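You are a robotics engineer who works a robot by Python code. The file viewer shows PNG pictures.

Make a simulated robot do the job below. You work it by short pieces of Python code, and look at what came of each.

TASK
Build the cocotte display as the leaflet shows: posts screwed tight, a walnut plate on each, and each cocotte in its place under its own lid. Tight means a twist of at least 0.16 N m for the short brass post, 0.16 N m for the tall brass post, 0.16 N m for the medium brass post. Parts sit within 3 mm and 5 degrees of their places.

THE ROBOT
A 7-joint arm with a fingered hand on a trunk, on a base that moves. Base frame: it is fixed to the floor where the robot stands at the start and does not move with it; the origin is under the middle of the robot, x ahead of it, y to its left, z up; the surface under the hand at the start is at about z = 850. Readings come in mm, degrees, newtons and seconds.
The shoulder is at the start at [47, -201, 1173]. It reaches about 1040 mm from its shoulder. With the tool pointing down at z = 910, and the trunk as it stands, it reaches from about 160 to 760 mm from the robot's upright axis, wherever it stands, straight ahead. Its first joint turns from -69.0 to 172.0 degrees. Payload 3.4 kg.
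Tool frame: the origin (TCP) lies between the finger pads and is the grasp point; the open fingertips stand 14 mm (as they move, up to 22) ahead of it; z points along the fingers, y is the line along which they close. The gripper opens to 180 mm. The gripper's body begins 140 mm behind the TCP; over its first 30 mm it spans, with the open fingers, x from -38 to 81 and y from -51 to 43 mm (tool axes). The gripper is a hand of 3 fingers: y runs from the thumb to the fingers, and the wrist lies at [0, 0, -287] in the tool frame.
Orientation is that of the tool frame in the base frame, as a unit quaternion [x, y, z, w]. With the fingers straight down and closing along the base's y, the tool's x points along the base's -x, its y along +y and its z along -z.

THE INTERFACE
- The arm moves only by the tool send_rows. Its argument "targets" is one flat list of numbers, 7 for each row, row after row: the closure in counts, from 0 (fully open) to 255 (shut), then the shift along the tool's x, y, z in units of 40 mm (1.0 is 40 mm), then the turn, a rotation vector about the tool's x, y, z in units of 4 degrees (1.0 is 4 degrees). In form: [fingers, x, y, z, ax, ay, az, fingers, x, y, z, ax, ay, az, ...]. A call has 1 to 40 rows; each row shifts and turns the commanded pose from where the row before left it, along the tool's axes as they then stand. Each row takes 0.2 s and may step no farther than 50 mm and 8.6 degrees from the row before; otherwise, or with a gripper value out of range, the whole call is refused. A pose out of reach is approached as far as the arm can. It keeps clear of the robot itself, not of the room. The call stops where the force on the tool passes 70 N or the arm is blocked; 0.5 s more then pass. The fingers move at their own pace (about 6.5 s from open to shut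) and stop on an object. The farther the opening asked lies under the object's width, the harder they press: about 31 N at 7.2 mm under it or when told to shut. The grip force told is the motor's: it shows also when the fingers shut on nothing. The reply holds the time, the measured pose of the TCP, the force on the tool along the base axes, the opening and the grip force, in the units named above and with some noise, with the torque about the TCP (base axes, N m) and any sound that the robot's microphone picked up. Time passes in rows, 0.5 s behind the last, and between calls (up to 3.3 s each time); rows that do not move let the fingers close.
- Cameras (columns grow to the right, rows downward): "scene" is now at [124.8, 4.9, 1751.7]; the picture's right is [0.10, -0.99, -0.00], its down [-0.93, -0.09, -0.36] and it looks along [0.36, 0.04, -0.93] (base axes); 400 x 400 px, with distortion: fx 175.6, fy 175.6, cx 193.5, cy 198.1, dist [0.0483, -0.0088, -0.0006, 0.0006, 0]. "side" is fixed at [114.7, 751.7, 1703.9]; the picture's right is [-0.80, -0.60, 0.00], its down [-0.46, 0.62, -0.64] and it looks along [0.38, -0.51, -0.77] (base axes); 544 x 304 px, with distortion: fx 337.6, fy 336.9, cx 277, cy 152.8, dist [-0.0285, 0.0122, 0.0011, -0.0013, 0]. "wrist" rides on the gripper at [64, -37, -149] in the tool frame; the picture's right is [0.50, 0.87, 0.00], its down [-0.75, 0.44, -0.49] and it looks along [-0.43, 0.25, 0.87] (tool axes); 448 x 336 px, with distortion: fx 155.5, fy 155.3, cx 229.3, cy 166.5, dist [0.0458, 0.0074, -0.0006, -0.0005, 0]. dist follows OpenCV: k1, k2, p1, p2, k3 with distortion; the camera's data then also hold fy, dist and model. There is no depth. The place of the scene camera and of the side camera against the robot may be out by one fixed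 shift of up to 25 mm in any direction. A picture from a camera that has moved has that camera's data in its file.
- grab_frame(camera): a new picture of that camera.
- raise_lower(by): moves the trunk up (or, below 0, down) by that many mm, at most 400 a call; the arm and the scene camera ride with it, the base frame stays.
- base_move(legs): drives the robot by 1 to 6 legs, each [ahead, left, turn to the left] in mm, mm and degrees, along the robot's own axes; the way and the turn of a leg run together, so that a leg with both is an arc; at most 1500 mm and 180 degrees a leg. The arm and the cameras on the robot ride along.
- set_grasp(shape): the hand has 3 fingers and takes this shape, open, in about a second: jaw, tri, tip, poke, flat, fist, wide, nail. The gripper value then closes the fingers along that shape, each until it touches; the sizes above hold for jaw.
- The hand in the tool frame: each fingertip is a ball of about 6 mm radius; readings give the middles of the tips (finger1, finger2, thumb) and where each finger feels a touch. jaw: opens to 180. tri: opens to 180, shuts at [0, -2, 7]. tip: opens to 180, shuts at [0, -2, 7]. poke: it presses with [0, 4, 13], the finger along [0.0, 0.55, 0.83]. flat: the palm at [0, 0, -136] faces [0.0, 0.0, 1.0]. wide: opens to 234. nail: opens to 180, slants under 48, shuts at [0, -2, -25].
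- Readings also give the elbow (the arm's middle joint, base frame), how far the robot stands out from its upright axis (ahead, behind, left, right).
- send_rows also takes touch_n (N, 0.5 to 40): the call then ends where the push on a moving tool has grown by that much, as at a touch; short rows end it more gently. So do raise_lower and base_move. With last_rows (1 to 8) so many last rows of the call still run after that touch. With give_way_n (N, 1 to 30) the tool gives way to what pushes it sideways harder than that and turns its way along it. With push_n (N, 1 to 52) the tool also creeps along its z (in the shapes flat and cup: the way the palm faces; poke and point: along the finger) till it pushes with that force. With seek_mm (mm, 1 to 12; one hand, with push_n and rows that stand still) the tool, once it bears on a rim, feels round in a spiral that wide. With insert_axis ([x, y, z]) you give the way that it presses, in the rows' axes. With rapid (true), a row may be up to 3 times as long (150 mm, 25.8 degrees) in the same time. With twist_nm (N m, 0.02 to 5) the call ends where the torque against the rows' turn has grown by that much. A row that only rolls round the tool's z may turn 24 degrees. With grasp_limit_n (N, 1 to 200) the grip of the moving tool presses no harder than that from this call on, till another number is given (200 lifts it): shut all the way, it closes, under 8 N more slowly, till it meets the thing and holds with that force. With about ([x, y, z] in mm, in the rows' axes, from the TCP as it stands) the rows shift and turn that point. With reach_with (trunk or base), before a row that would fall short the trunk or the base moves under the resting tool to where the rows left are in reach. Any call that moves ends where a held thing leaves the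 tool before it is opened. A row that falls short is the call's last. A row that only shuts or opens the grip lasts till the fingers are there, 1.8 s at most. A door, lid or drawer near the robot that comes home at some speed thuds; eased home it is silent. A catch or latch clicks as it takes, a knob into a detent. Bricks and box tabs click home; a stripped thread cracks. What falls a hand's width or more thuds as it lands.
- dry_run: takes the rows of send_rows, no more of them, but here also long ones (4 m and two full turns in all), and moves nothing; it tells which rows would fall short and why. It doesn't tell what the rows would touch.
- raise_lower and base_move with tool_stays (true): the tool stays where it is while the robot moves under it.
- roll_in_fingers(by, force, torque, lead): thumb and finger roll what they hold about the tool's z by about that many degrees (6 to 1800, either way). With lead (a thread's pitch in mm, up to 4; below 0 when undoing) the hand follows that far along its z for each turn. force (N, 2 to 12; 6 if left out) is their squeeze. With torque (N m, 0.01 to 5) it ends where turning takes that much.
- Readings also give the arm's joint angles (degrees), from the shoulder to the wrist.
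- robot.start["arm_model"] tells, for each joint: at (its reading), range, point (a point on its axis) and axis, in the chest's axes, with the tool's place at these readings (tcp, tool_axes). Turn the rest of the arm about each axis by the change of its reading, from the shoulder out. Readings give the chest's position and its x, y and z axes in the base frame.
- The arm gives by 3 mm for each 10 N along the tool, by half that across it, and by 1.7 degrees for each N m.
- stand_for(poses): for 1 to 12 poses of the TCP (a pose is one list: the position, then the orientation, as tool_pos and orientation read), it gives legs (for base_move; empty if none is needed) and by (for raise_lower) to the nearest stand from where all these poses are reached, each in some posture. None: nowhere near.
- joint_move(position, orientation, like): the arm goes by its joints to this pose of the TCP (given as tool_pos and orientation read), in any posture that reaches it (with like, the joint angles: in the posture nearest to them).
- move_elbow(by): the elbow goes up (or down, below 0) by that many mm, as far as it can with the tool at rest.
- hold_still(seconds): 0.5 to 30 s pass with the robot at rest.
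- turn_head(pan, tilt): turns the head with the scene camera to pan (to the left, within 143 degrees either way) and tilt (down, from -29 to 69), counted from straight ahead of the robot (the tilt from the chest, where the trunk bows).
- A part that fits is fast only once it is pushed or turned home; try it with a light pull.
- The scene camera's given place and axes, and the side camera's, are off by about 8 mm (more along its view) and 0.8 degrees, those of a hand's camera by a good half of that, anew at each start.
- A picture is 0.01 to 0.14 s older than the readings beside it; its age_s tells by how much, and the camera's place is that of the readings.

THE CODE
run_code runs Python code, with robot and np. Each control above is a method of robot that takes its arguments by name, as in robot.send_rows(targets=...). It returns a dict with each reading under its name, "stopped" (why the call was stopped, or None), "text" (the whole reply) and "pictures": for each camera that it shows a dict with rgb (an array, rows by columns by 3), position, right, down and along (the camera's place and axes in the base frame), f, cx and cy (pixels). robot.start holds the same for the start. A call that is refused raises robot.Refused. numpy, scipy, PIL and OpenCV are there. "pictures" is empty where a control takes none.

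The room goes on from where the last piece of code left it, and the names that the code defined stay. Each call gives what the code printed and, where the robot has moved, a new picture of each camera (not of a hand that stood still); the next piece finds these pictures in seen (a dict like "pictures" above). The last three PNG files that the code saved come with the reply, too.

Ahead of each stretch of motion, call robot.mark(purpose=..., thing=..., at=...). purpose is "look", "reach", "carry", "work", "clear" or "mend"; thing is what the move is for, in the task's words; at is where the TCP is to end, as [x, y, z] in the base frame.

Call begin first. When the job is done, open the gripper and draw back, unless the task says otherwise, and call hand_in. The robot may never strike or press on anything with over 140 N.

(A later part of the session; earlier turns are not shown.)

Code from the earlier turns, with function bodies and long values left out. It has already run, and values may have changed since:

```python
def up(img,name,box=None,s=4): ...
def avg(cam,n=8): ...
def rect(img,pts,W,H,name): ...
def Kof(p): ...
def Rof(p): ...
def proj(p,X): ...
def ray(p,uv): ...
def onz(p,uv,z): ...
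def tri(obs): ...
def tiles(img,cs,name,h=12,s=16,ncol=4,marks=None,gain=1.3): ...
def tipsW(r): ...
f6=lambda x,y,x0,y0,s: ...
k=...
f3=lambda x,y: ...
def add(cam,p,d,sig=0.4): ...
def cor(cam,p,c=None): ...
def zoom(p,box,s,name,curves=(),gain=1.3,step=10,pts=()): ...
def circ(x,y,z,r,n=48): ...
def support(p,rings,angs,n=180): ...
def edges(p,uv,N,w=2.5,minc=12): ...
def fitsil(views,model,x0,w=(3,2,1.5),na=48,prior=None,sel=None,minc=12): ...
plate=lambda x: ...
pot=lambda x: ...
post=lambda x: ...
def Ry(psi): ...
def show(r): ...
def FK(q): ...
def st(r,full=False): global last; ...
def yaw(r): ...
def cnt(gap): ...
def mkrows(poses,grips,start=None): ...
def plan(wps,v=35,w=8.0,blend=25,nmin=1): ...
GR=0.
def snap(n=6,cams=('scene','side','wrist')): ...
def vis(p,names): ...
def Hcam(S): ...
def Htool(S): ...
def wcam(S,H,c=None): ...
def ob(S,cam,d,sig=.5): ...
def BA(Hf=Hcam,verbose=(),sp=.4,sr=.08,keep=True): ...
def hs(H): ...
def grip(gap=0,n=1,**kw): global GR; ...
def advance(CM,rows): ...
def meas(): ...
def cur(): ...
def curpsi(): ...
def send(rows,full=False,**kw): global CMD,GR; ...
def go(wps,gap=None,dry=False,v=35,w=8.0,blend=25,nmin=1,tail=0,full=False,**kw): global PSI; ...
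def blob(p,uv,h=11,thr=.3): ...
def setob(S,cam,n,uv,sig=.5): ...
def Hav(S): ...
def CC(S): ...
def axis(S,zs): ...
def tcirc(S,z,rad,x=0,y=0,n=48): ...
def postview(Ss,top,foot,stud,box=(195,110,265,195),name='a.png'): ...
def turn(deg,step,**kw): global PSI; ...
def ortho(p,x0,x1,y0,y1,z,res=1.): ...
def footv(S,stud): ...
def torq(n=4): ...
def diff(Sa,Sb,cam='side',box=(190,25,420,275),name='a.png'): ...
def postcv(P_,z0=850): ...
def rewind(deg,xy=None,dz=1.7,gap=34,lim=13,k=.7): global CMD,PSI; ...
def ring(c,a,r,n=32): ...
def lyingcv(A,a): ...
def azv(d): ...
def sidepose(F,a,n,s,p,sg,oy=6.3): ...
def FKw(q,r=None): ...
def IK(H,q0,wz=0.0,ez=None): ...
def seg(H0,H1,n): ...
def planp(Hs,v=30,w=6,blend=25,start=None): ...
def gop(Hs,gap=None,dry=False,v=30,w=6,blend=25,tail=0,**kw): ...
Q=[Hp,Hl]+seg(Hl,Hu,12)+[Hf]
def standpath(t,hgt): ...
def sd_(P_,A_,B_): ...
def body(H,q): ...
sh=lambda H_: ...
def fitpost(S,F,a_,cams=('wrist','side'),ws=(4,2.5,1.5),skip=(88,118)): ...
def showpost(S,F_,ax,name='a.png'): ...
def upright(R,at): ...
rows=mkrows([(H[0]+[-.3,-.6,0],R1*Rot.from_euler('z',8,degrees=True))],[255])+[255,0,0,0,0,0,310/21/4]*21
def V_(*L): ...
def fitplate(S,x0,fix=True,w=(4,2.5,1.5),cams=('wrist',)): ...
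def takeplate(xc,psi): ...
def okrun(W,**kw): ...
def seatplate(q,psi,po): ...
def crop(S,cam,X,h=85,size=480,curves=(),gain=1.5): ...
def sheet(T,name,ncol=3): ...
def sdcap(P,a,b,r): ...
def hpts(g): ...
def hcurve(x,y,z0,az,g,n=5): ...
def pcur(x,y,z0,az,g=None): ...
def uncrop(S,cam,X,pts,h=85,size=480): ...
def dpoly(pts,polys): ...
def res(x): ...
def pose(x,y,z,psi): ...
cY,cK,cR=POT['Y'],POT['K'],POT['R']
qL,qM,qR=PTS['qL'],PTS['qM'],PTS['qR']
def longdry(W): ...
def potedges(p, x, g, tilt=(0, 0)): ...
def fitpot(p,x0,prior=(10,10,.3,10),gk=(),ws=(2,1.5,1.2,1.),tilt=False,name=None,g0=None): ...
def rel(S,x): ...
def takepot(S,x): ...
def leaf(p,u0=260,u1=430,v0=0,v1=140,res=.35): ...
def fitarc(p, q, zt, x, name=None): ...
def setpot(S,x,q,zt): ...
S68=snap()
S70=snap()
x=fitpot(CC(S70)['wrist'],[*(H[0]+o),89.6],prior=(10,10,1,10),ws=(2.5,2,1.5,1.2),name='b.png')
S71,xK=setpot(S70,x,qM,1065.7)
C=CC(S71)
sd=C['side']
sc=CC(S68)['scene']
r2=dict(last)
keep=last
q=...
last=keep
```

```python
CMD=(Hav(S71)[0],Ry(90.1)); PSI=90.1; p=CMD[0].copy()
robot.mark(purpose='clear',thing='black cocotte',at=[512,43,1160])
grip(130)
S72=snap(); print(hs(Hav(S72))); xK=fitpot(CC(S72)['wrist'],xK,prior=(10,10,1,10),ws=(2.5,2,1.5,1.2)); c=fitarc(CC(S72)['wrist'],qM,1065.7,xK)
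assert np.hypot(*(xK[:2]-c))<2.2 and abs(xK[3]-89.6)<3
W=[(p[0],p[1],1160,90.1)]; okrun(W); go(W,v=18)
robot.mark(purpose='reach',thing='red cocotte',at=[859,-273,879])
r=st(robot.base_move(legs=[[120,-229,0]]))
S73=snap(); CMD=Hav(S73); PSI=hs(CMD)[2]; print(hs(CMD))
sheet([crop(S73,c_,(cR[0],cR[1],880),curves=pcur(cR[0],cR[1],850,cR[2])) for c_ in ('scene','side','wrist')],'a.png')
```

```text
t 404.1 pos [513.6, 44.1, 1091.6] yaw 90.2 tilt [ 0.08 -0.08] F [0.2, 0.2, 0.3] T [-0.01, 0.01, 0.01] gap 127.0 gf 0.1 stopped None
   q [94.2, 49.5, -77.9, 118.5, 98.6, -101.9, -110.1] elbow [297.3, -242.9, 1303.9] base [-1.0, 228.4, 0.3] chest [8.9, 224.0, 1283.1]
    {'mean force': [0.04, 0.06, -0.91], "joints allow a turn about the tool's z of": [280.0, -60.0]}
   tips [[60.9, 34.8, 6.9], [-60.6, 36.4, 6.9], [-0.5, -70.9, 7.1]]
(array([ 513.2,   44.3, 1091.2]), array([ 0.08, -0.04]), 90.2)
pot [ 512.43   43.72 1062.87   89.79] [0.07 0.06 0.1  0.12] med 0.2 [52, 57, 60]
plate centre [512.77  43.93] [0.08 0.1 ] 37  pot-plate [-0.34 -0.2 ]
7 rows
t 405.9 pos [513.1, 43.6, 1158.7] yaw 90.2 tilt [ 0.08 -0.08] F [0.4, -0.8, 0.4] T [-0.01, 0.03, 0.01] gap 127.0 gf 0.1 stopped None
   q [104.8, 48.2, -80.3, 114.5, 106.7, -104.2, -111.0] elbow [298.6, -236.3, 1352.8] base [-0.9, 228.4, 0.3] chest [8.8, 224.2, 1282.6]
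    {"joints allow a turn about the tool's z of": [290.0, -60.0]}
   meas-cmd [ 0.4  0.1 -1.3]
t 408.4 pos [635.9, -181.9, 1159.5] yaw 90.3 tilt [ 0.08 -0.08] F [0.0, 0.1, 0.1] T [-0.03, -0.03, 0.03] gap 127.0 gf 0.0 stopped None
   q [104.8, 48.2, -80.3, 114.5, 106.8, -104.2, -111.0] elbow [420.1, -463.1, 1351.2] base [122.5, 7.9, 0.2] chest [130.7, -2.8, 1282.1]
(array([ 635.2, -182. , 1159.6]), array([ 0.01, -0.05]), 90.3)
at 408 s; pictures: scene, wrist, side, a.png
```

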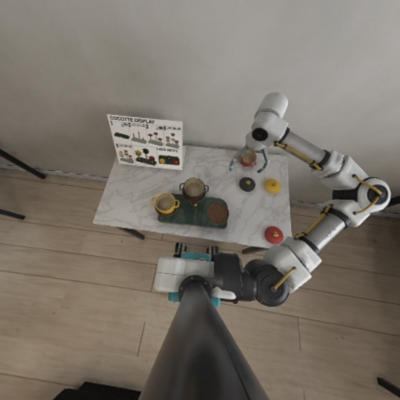

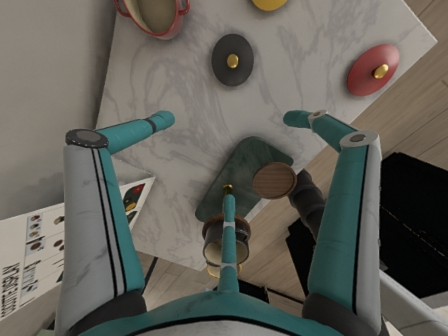

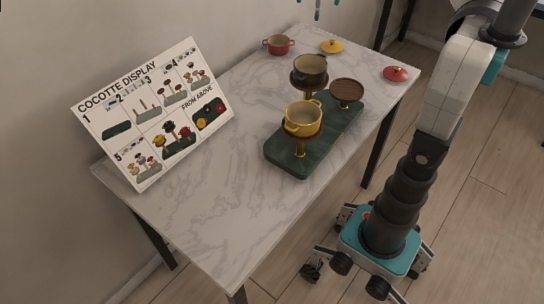

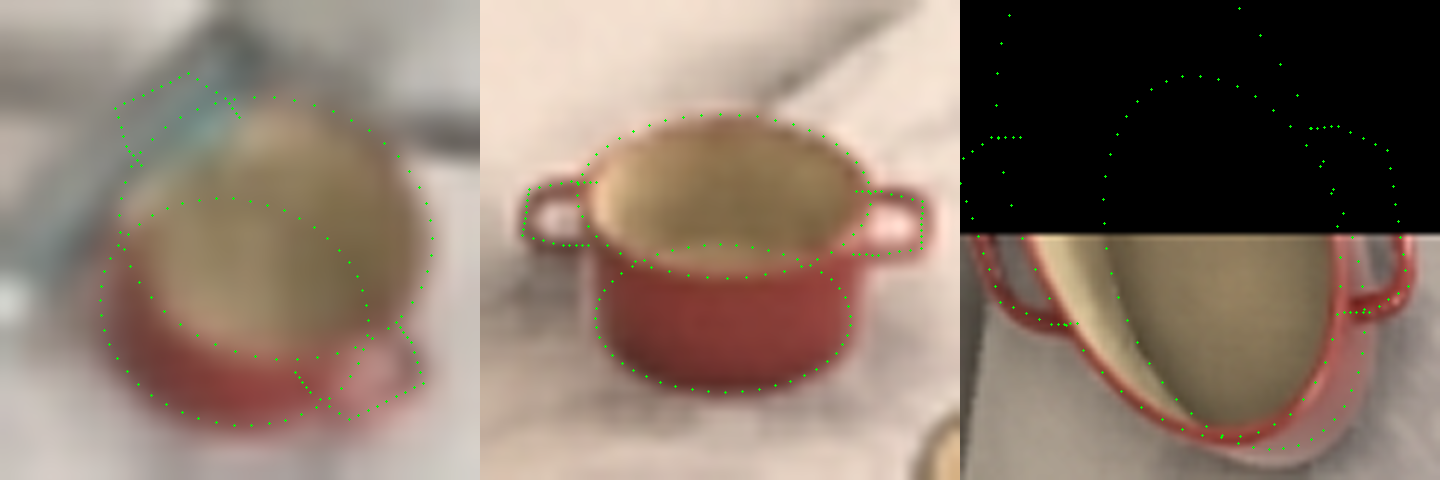

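```python
CMD=(CMD[0],Ry(PSI))
W=[(785,-250,1010,33.6),(848,-270,962,33.6),(cR[0],cR[1],936,33.6)]
okrun(W+[(cR[0],cR[1],879,33.6)]); r=go(W,v=22,blend=25,tail=1,gap=132)
S74=snap(); print(hs(Hav(S74))); xR=fitpot(CC(S74)['wrist'],[cR[0],cR[1],850,33.6],ws=(2.5,2,1.5,1.2),name='a.png')
```

```text
18 rows
t 413.0 pos [859.2, -274.1, 937.5] yaw 33.4 tilt [0.04 0.25] F [-0.7, -0.5, 0.0] T [0.0, 0.0, 0.0] gap 129.8 gf 0.1 stopped None
   q [86.6, 29.5, -90.5, 58.5, 88.0, -85.5, -94.1] elbow [499.2, -356.9, 1255.1] base [122.5, 8.4, 0.2] chest [132.3, -1.8, 1284.3]
    {"joints allow a turn about the tool's z of": [260.0, -70.0]}
   meas-cmd [-0.2 -0.7  1.5]
(array([ 859.4, -274.4,  937.1]), array([0.03, 0.23]), 33.4)
pot [ 858.32 -273.27  850.53   33.91] [0.07 0.08 0.17 0.1 ] med 0.18 [45, 46, 68]
at 413 s; pictures: scene, wrist, side, a.png
```

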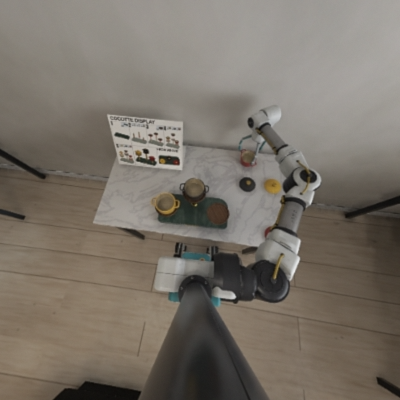

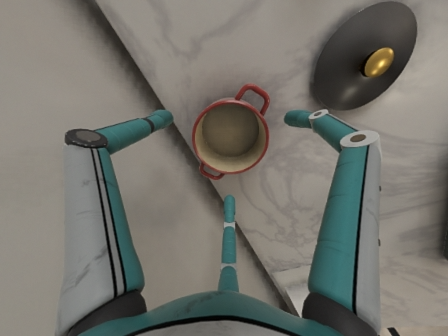

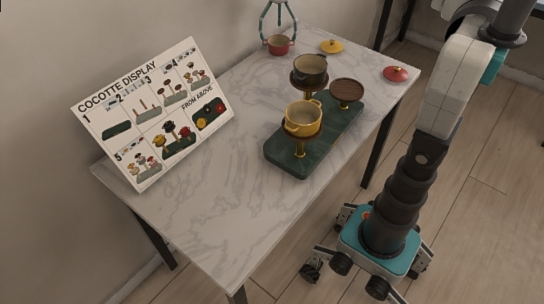

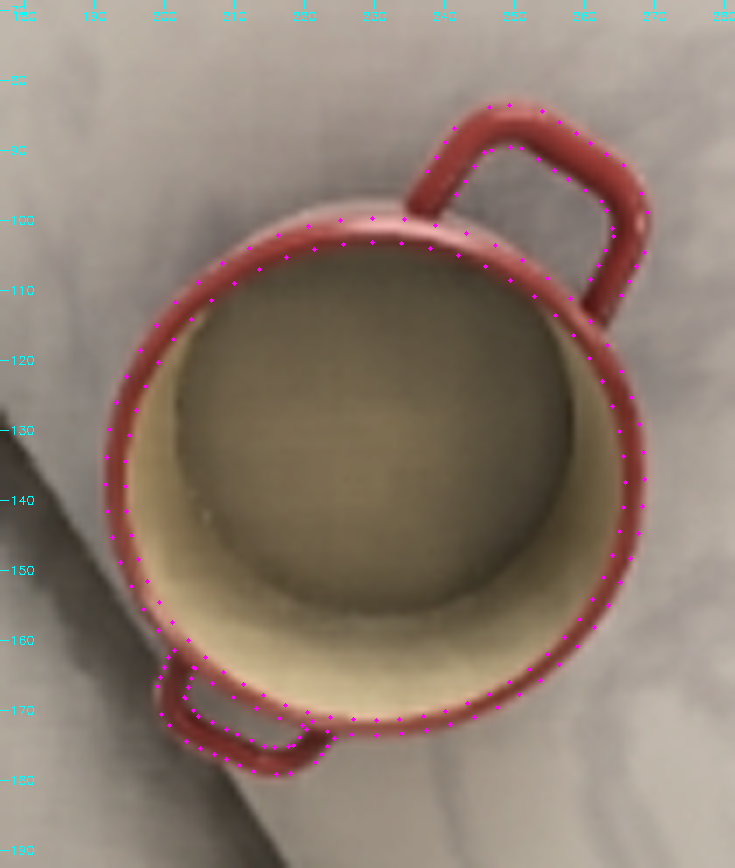

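```python
S75,xR=takepot(S74,xR)
assert len(last['touch'])==3 and 86<last['finger_gap']<93
robot.mark(purpose='carry',thing='red cocotte',at=[441,-91,990])
p=CMD[0].copy(); oh,da=rel(S75,xR)
W=[(p[0],p[1],910,PSI),(p[0]-35,p[1]+15,975,PSI)]; okrun(W); go(W,v=20,blend=15)
r=st(robot.base_move(legs=[[-110,0,0]]))
S76=snap(); H=Hav(S76); PSI=hs(H)[2]; CMD=(H[0],Ry(PSI)); print(hs(H))
x=fitpot(CC(S76)['wrist'],[*(H[0]+H[1].apply(oh)-[0,0,48]),PSI+da],prior=(10,10,1,10),ws=(2.5,2,1.5,1.2),name='b.png'); oh,da=rel(S76,x); print(oh,da)
```

```text
9 rows
t 415.3 pos [859.0, -273.4, 880.4] yaw 33.9 tilt [-0.12 -0.4 ] F [0.2, 0.6, -0.3] T [0.0, -0.01, -0.03] gap 126.7 gf 0.1 stopped None
   q [82.8, 27.9, -92.8, 55.6, 87.2, -80.5, -95.5] elbow [500.8, -346.5, 1234.3] base [122.5, 8.4, 0.2] chest [133.0, -0.7, 1283.1]
    {"joints allow a turn about the tool's z of": [270.0, -70.0]}
   meas-cmd [ 0.7 -0.8  2.2]
t 417.8 pos [858.9, -274.5, 877.8] yaw 33.9 tilt [-0.15 -0.29] F [0.2, -0.6, 0.2] T [0.1, 0.06, -0.01] gap 88.3 gf 22.2 stopped None
   q [82.8, 27.9, -92.7, 55.6, 87.3, -80.5, -95.6] elbow [497.9, -348.1, 1231.2] base [122.5, 8.4, 0.2] chest [133.3, -1.2, 1283.1]
    {'mean force': [0.08, -0.51, -0.04], 'touch': [[40.1, 24.0, 7.3], [-41.5, 26.0, 7.3], [-0.4, -46.5, 6.2]], "joints allow a turn about the tool's z of": [270.0, -70.0]}
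   tips [[44.2, 25.6, 7.2], [-45.2, 26.6, 6.8], [0.3, -50.0, 6.0]]
(array([ 858.4, -273.3,  878.2]), array([-0.2 , -0.17]), 33.9)
pot [ 858.07 -271.21  850.45   34.27] [0.04 0.06 0.09 0.1 ] med 0.19 [53, 46, 68]
in hand (array([ -0.84,   1.92, -20.21]), np.float64(0.368929143738967)) [ -0.31   2.12 -27.79]
8 rows
t 420.0 pos [822.8, -257.9, 976.7] yaw 33.8 tilt [-0.07  0.22] F [-0.4, 0.6, -4.5] T [0.02, 0.02, 0.01] gap 88.3 gf 22.7 stopped None
   q [90.3, 36.1, -90.8, 74.2, 89.6, -88.5, -85.6] elbow [480.2, -397.1, 1274.9] base [122.5, 8.4, 0.2] chest [133.0, -1.9, 1281.5]
    {'touch': [[40.0, 24.9, 6.7], [-42.7, 24.7, 7.1], [-0.6, -46.9, 6.0]], "joints allow a turn about the tool's z of": [260.0, -80.0]}
   meas-cmd [-0.5 -0.3  1.7]
t 421.7 pos [712.8, -260.6, 975.2] yaw 33.8 tilt [-0.1   0.33] F [-0.4, -0.7, -3.7] T [-0.02, 0.02, 0.03] gap 88.3 gf 22.4 stopped None
   q [90.2, 36.1, -90.8, 74.1, 89.6, -88.5, -85.6] elbow [366.8, -397.0, 1276.8] base [9.1, 1.8, 0.1] chest [21.7, -3.7, 1282.3]
    {'touch': [[40.8, 24.7, 6.8], [-43.2, 25.2, 6.9], [0.1, -47.1, 6.2]]}
(array([ 712.6, -260.2,  975.6]), array([-0.1,  0.3]), 33.8)
pot [ 712.5  -257.99  948.     33.83] [0.05 0.06 0.1  0.1 ] med 0.19 [57, 44, 67]
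[ -1.19   1.94 -20.4 ] 0.03422538798857744
at 422 s; pictures: scene, wrist, side, a.png, b.png
```

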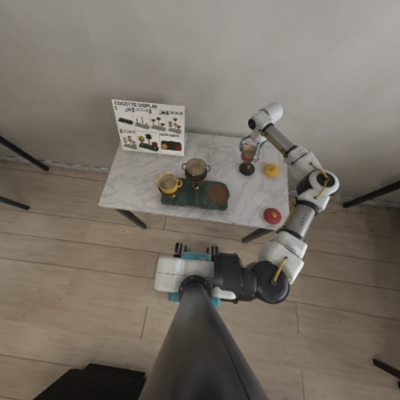

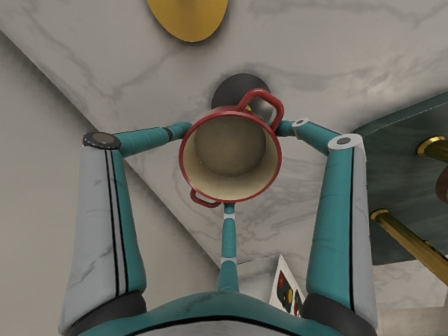

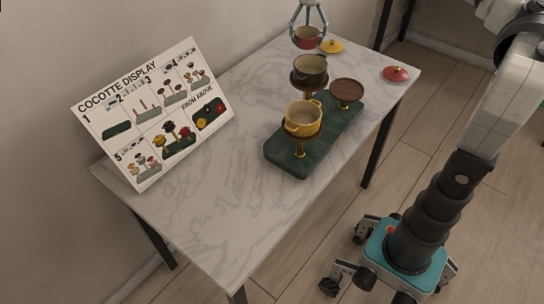

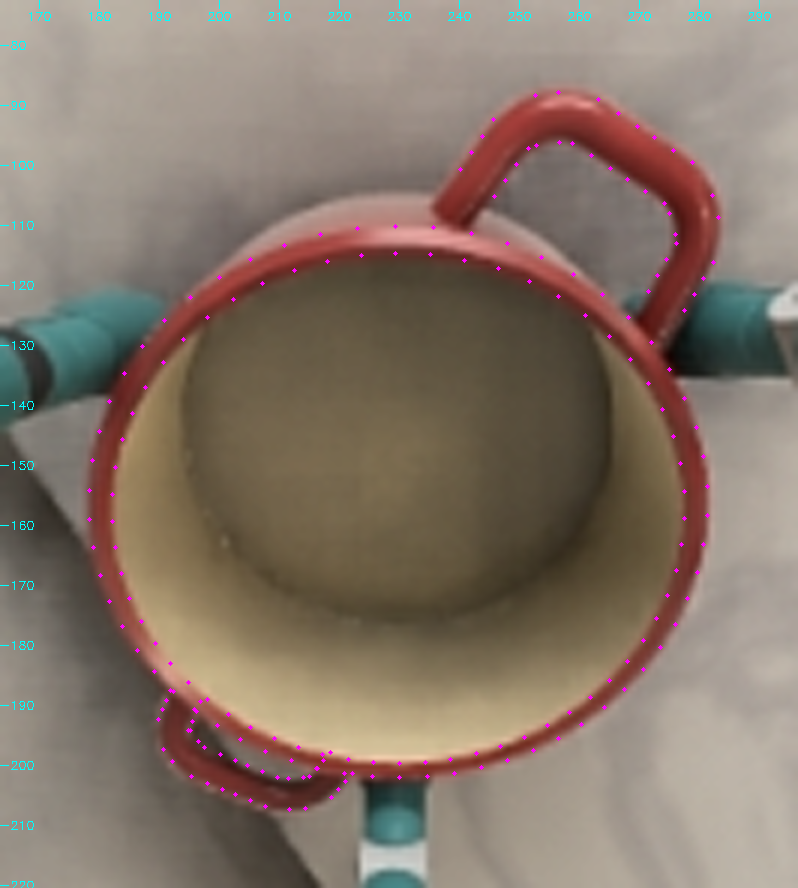

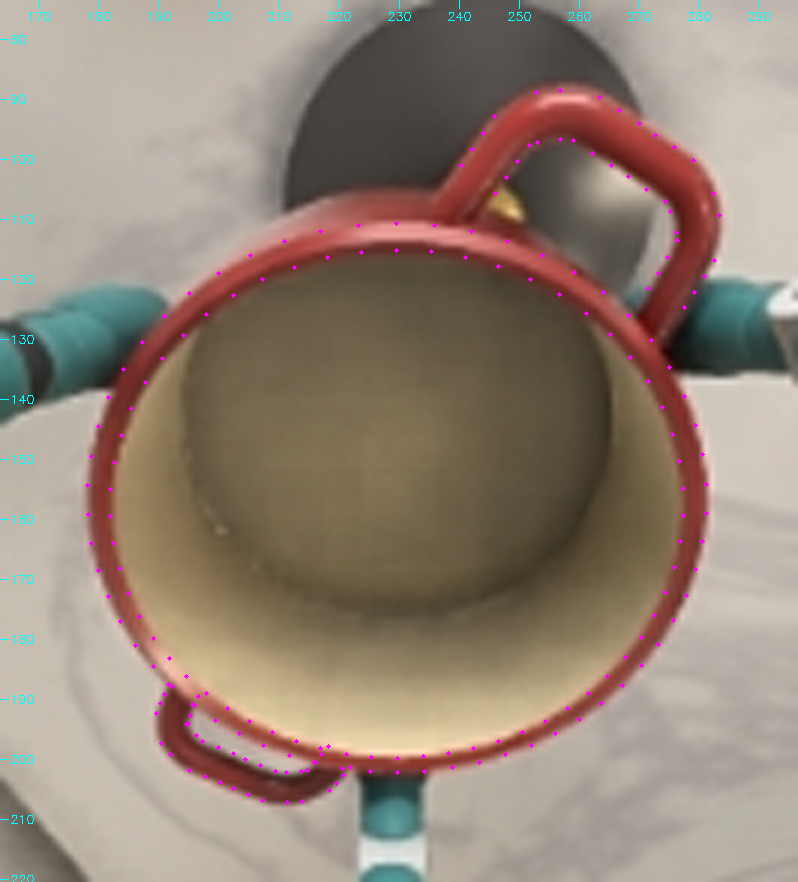

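```python
ps=89.6-.2; o=Ry(ps).apply(oh)-[0,0,48]; t=qR[:2]-o[:2]
W=[(560,-200,1015,75),(470,-130,1018,ps),(t[0],t[1],1012,ps),(t[0],t[1],1004,ps)]
okrun(W); r=go(W,v=23,blend=25,tail=2)
S77=snap(); H=Hav(S77); print(hs(H)); x=fitpot(CC(S77)['wrist'],[*(H[0]+o),89.6],prior=(10,10,1,10),ws=(2.5,2,1.5,1.2),name='b.png'); print(rel(S77,x)); fitarc(CC(S77)['wrist'],qR,965.1,x)
```

```text
18 rows
t 426.2 pos [442.1, -92.4, 1005.8] yaw 89.4 tilt [-0.16  0.33] F [0.5, 0.4, -5.0] T [0.02, 0.0, 0.02] gap 88.3 gf 22.1 stopped None
   q [92.5, 44.3, -89.3, 133.1, 91.9, -90.4, -90.3] elbow [336.8, -445.5, 1290.2] base [9.2, 1.8, 0.1] chest [19.5, -2.3, 1283.1]
    {'mean force': [0.26, 0.15, -4.41], 'touch': [[41.1, 25.5, 7.0], [-43.0, 25.1, 7.1], [0.4, -46.7, 5.7]], "joints allow a turn about the tool's z of": [260.0, -80.0]}
   meas-cmd [-0.9  0.1  1.8]
(array([ 441.6,  -92.1, 1005.6]), array([-0.12,  0.32]), 89.4)
pot [439.61 -90.97 977.74  89.58] [0.06 0.07 0.11 0.11] med 0.29 [56, 52, 63]
(array([ -1.26,   2.08, -20.17]), np.float64(0.1791144229789694))
plate centre [440.44 -90.16] [0.11 0.11] 39  pot-plate [-0.83 -0.81]
at 426 s; pictures: scene, wrist, side, b.png
```

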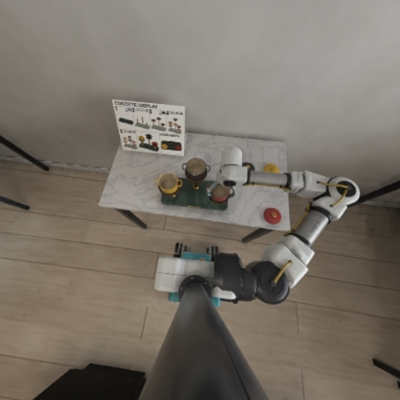

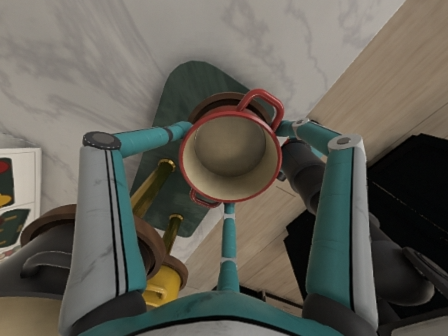

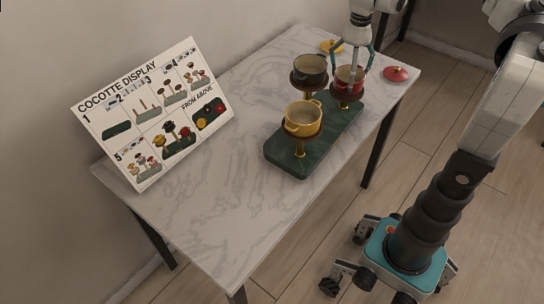

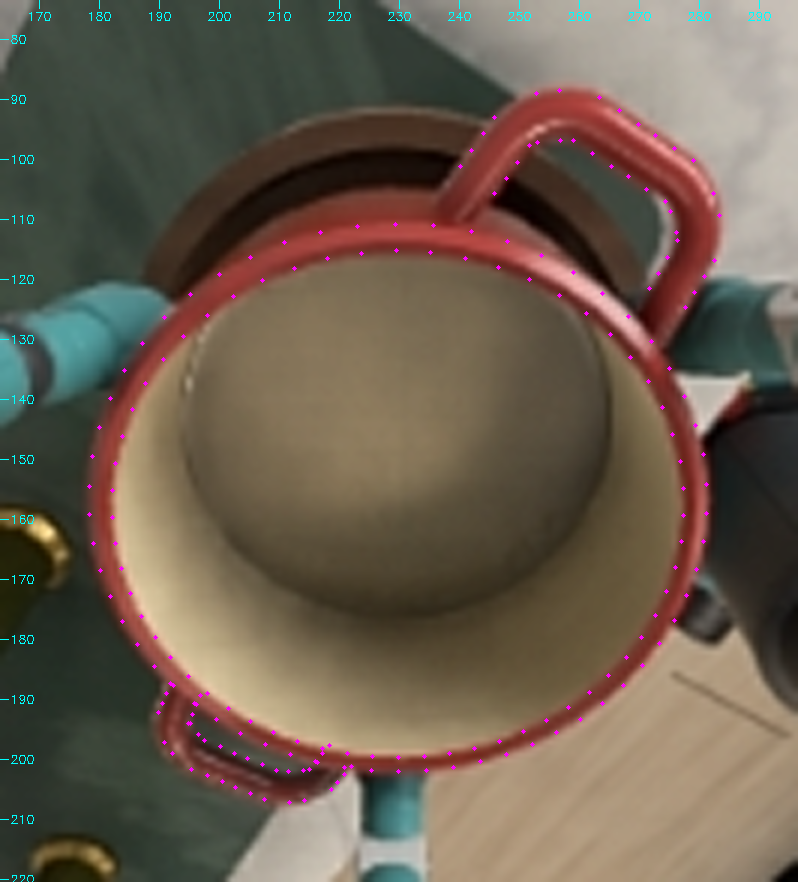

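```python
S78,xR=setpot(S77,x,qR,965.1)
SS={i:globals()['S%d'%i] for i in range(100) if 'S%d'%i in globals()}
LX=dict(K=(681.9,-274.8,865),R=(377.3,-416.2,865),Y=(682.6,-426.7,865))
for n,X in LX.items():
    out=[]
    for i,S in SS.items():
        try:
            p=CC(S)['wrist']; c=(np.array(X)-p['position'])@Rof(p); uv=proj(p,X)[0]; d=p['position']-X
            if c[2]>0 and 0<uv[0]<448 and 0<uv[1]<336 and np.hypot(*c[:2])/c[2]<2: out.append((i,int(c[2]),int(np.degrees(np.arctan2(d[2],np.hypot(*d[:2]))))))
        except Exception as e: pass
    print(n,out)
LV=[('K',63),('K',64),('K',74),('R',63),('K',49),('K',50)]
sheet([crop(SS[i],'wrist',LX[n],h=75) for n,i in LV],'b.png')
```

```text
plate centre [440.44 -90.16] [0.11 0.11] 39  pot-plate [-0.83 -0.81]
14 rows
t 428.9 pos [443.4, -92.6, 991.4] yaw 89.4 tilt [-0.24  0.41] F [0.1, 0.8, -3.2] T [-0.04, -0.04, -0.03] gap 88.3 gf 22.0 stopped stopped in row 11: the force on the tool changed by as much as was asked; the commanded pose now lies on the row's line, as far along as the tool got
   q [91.0, 44.2, -90.3, 133.0, 89.7, -89.8, -90.4] elbow [334.5, -442.8, 1279.8] base [9.1, 1.8, 0.1] chest [19.3, -2.1, 1283.0]
    {'touch': [[40.4, 25.0, 6.8], [-42.9, 24.7, 7.6], [0.0, -47.1, 6.4]], "joints allow a turn about the tool's z of": [260.0, -80.0], 'stopped in row 11': "the force on the tool changed by as much as was asked; the commanded pose now lies on the row's line, as far along as the tool got"}
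(array([443.5, -91.7, 991. ]), array([-0.24,  0.31]), 89.3)
pot [441.51 -90.58 963.27  89.44] [0.06 0.07 0.11 0.11] med 0.23 [57, 51, 60]
plate centre [441.58 -90.3 ] [0.09 0.09] 34  pot-plate [-0.07 -0.27]
K [(8, 378, 23), (10, 377, 23), (12, 373, 23), (14, 370, 22), (15, 351, 22), (16, 378, 22), (23, 354, 29), (24, 349, 29), (25, 444, 41), (36, 285, 33), (37, 323, 26), (38, 315, 25), (39, 315, 25), (46, 301, 35), (47, 298, 34), (48, 438, 31), (49, 319, 33), (50, 282, 28), (51, 423, 36), (52, 398, 34), (53, 398, 34), (54, 659, 18), (55, 657, 18), (57, 535, 27), (58, 413, 14), (59, 413, 14), (60, 535, 41), (61, 510, 39), (62, 510, 39), (63, 205, 56), (64, 150, 48), (73, 375, 85), (74, 192, 55), (75, 142, 47), (76, 252, 79)]
R [(8, 514, 20), (10, 510, 19), (12, 506, 19), (14, 504, 19), (23, 335, 28), (24, 342, 28), (25, 439, 39), (46, 463, 26), (47, 457, 26), (48, 449, 26), (51, 398, 36), (52, 373, 33), (53, 373, 33), (54, 604, 16), (55, 603, 16), (57, 467, 25), (60, 467, 36), (61, 441, 34), (62, 442, 34), (63, 197, 51), (73, 389, 52)]
Y [(8, 442, 19), (10, 441, 19), (12, 437, 18), (14, 434, 18), (23, 418, 23), (24, 415, 23), (25, 510, 33), (37, 347, 20), (38, 340, 19), (39, 339, 19), (48, 507, 24), (49, 382, 24), (50, 345, 19), (51, 486, 29), (52, 461, 27), (53, 462, 27), (54, 712, 15), (55, 710, 15), (57, 584, 23), (60, 584, 34), (61, 558, 32), (62, 558, 32)]
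at 429 s; pictures: scene, wrist, side, a.png, b.png
```

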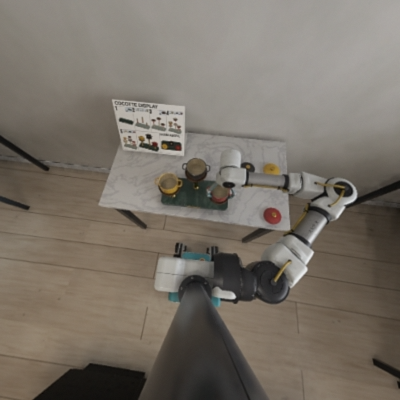

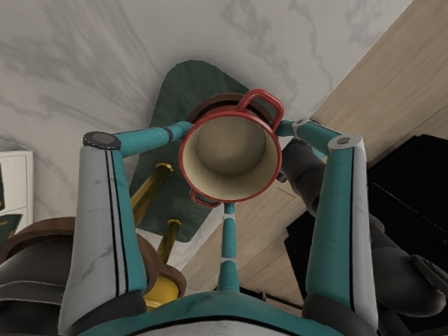

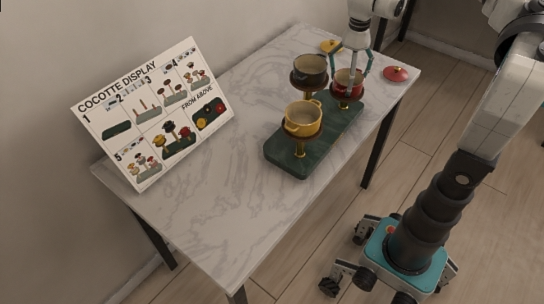

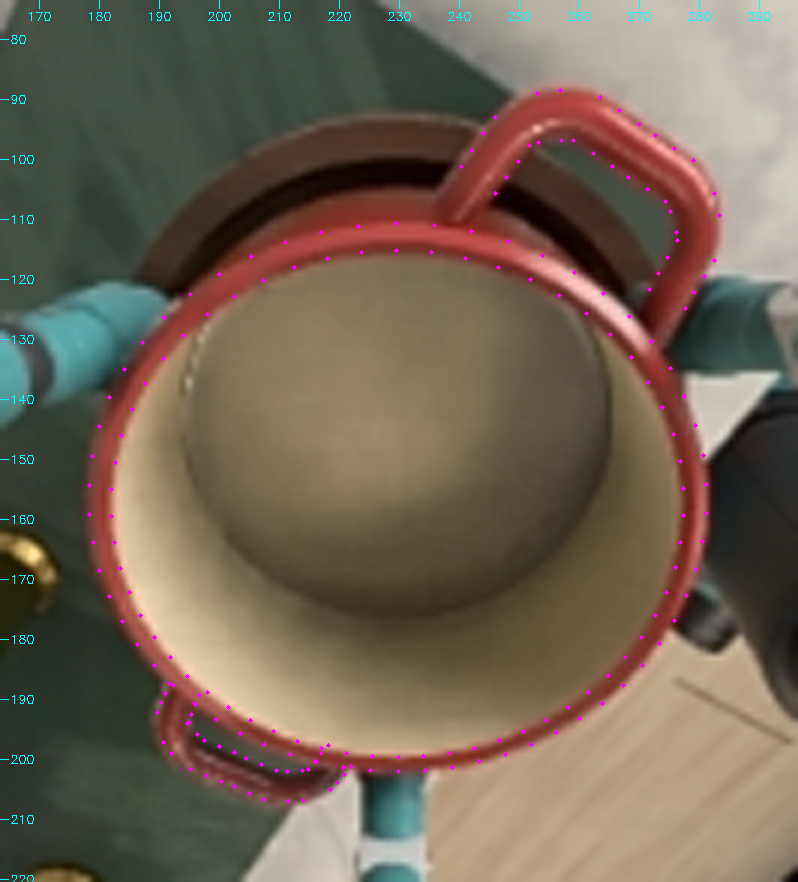

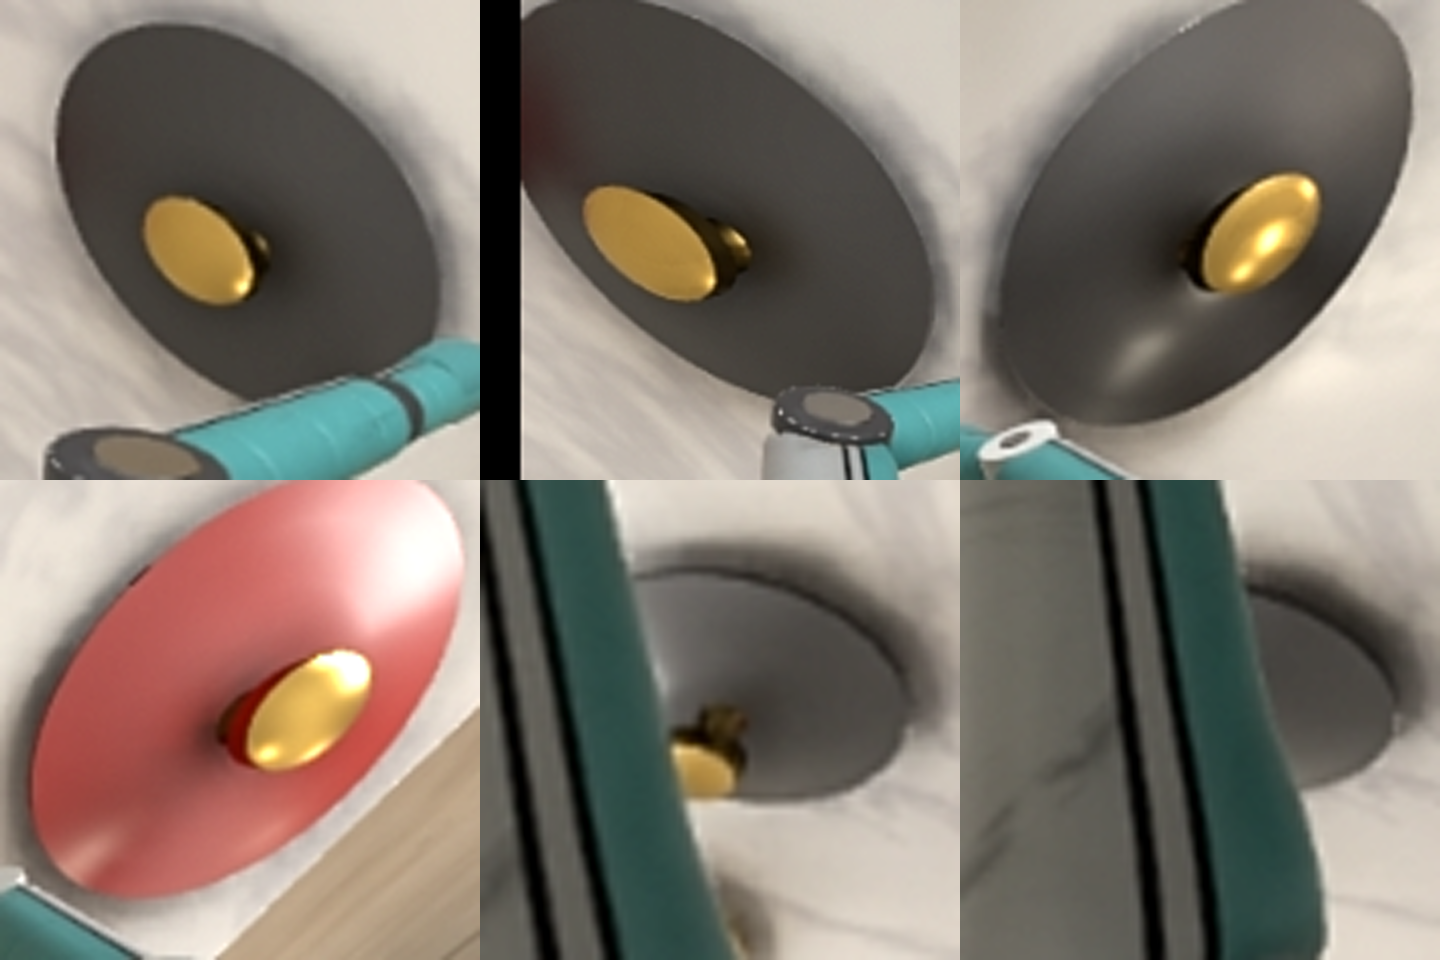

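```python
V=[CC(SS[i])['wrist'] for i in (63,64,74,75,73)]
disc=lambda x:[(x[0],x[1],x[2],x[3]),(x[0],x[1],x[2]-x[4],x[3])]
xl,sg,m,E=fitsil(V,disc,[681.9,-274.8,859,50,2],prior=[10,10,10,5,2],na=72); print('lid',xl,sg,m)
one=lambda x:[tuple(x)]
xk,sg,m,E=fitsil(V,one,[681.9,-274.8,884,12.5],prior=[10,10,10,5],na=36); print('knob',xk,sg,m)
cur=[circ(*r_) for r_ in disc(xl)]+[circ(*xk,24)]
sheet([crop(SS[i],'wrist',(682,-275,872),h=50,curves=cur) for i in (8,14,15,16,23,24,36,37,38,46,75,64)],'a.png',4)
sheet([crop(SS[i],'wrist',np.r_[LX[n][:2],872],h=55) for n,i in (('Y',23),('Y',37),('Y',38),('Y',49),('Y',50),('R',23),('R',24),('R',52))],'b.png',4)
```

```text
lid [ 681.47 -273.96  857.95   50.55    3.44] [0.07 0.06 0.13 0.08 0.41] 0.23057806133814812
knob [ 681.68 -273.82  883.54   12.5 ] [0.04 0.05 0.05 0.04] 0.21235514347463078
at 429 s; pictures: a.png, b.png
```

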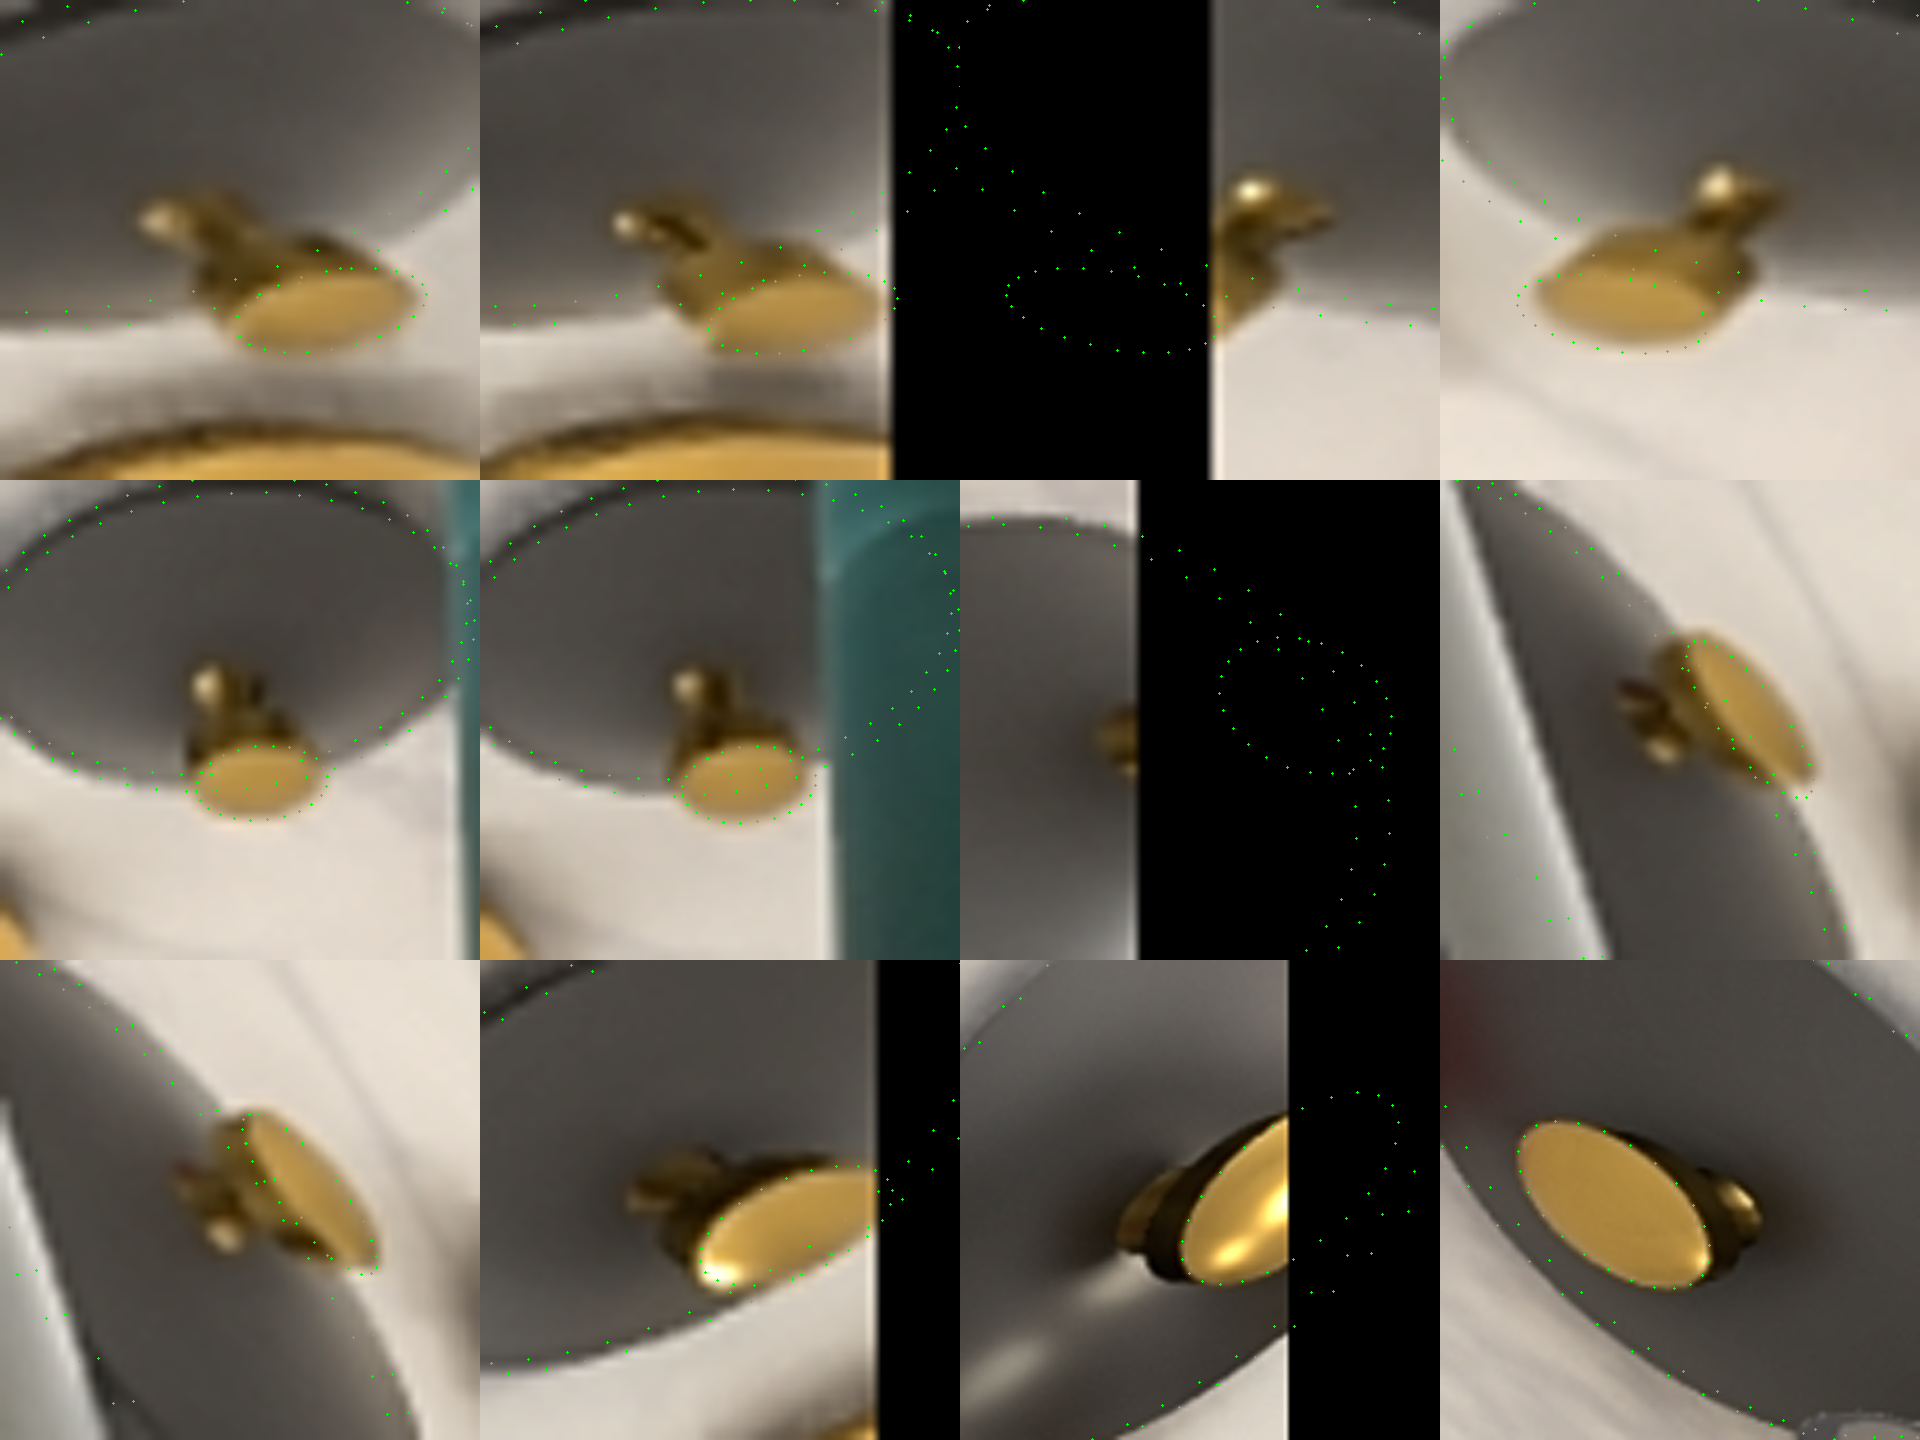

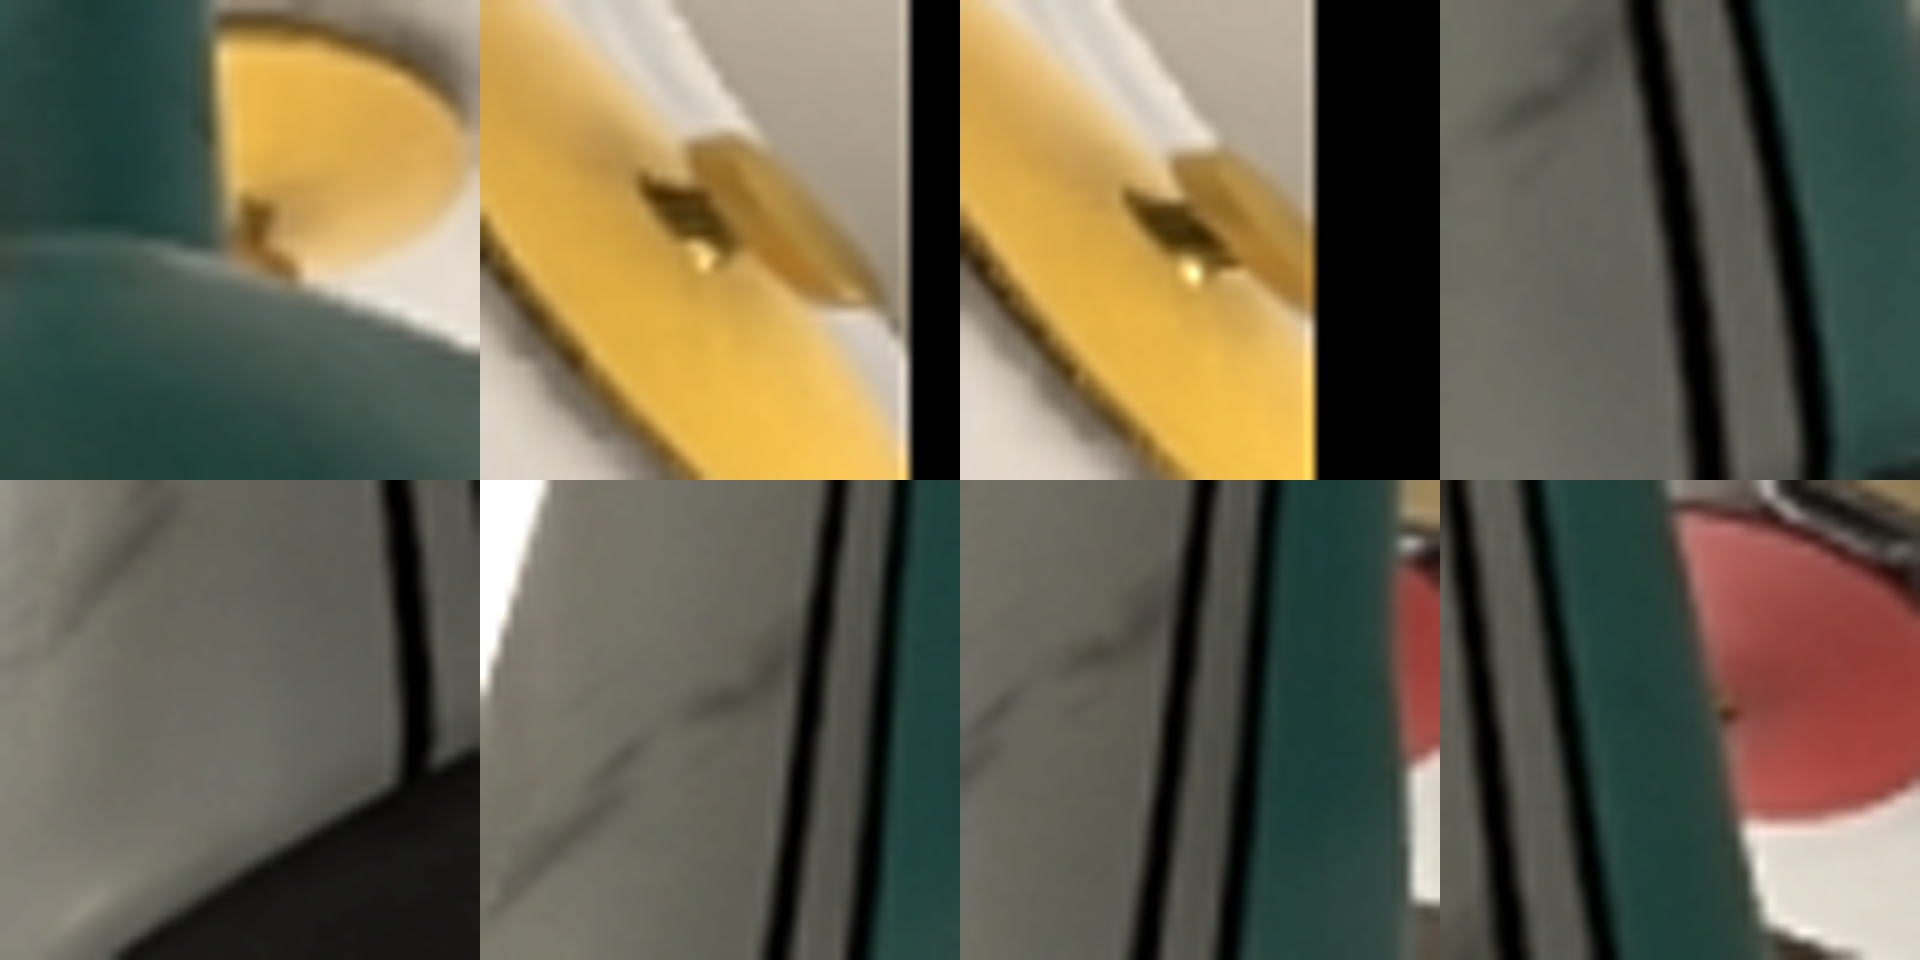

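```python
CMD=(Hav(S78)[0],Ry(89.4)); PSI=89.4; p=CMD[0].copy(); kR=np.array([377.3,-415.6])
W1=[(p[0],p[1],1052,89.4)]; W2=[(425,-175,1055,87),(kR[0],kR[1],975,80),(kR[0],kR[1],918,80)]
okrun(W1+W2+[(kR[0],kR[1],885,80)])
robot.mark(purpose='clear',thing='red cocotte',at=[442,-91,1052])
grip(128)
S79=snap(); print(hs(Hav(S79))); xR=fitpot(CC(S79)['wrist'],xR,prior=(10,10,1,10),ws=(2.5,2,1.5,1.2)); c=fitarc(CC(S79)['wrist'],qR,965.1,xR)
assert np.hypot(*(xR[:2]-c))<2.2 and abs(xR[3]-89.6)<3
robot.mark(purpose='reach',thing='red lid',at=[377,-416,885])
Q=plan(W1+W2,22,8,15,1); k=int(np.argmax(Q[:,2]>1045))+1
rows=mkrows([(q[:3],Ry(q[3])) for q in Q],[GR]*k+[cnt(56)]*(len(Q)-k))+[cnt(56),0,0,0,0,0,0]
print(len(Q),k); send(rows); PSI=80
S80=snap(); print(hs(Hav(S80)))
def fitlid(S,x0,name=None,pz=.5):
    # x0 = x,y,z of the lid's underside (as on the table: 850)
    p=CC(S)['wrist']
    a,sa,m,E=fitsil([p],disc,[x0[0],x0[1],x0[2]+8,50.5,3.4],prior=[10,10,pz,.3 if pz<1 else .05,.1],na=72,w=(4,2.5,1.5))
    b,sb,m2,E2=fitsil([p],one,[a[0],a[1],a[2]+25.6,12.5],prior=[10,10,.1,.2],na=36,w=(2,1.5,1.))
    print('lid',a.round(2),round(m,2),len(E[0]),'knob',b.round(2),round(m2,2),len(E2[0]))
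    if name:
        u=proj(p,circ(a[0],a[1],a[2],72)); lo=np.maximum(u.min(0).astype(int)-4,0); hi=u.max(0).astype(int)+4
        zoom(p,(lo[0],lo[1],hi[0],hi[1]),int(900/max(hi-lo)),name,curves=[circ(*disc(a)[0]),circ(*b,24)],gain=1.5)
    return a[:3]-[0,0,8],b[:3]
lR,kb=fitlid(S80,[kR[0],kR[1],850],'a.png')
```

```text
Traceback (most recent call last):
  File "code109", line 3, in <module>
    okrun(W1+W2+[(kR[0],kR[1],885,80)])
    ~~~~~^^^^^^^^^^^^^^^^^^^^^^^^^^^^^^
  File "code82", line 3, in okrun
    Q=plan(W,**kw); t=robot.dry_run(targets=mkrows([(q[:3],Ry(q[3])) for q in Q],[GR]*len(Q)))['text']
  File "code11", line 20, in plan
    p,R=cur(); W=[np.r_[p,curpsi()]]+[np.array(a,float) for a in wps]
        ~~~^^
TypeError: 'list' object is not callable
at 429 s; pictures: none, as the robot has not moved
```

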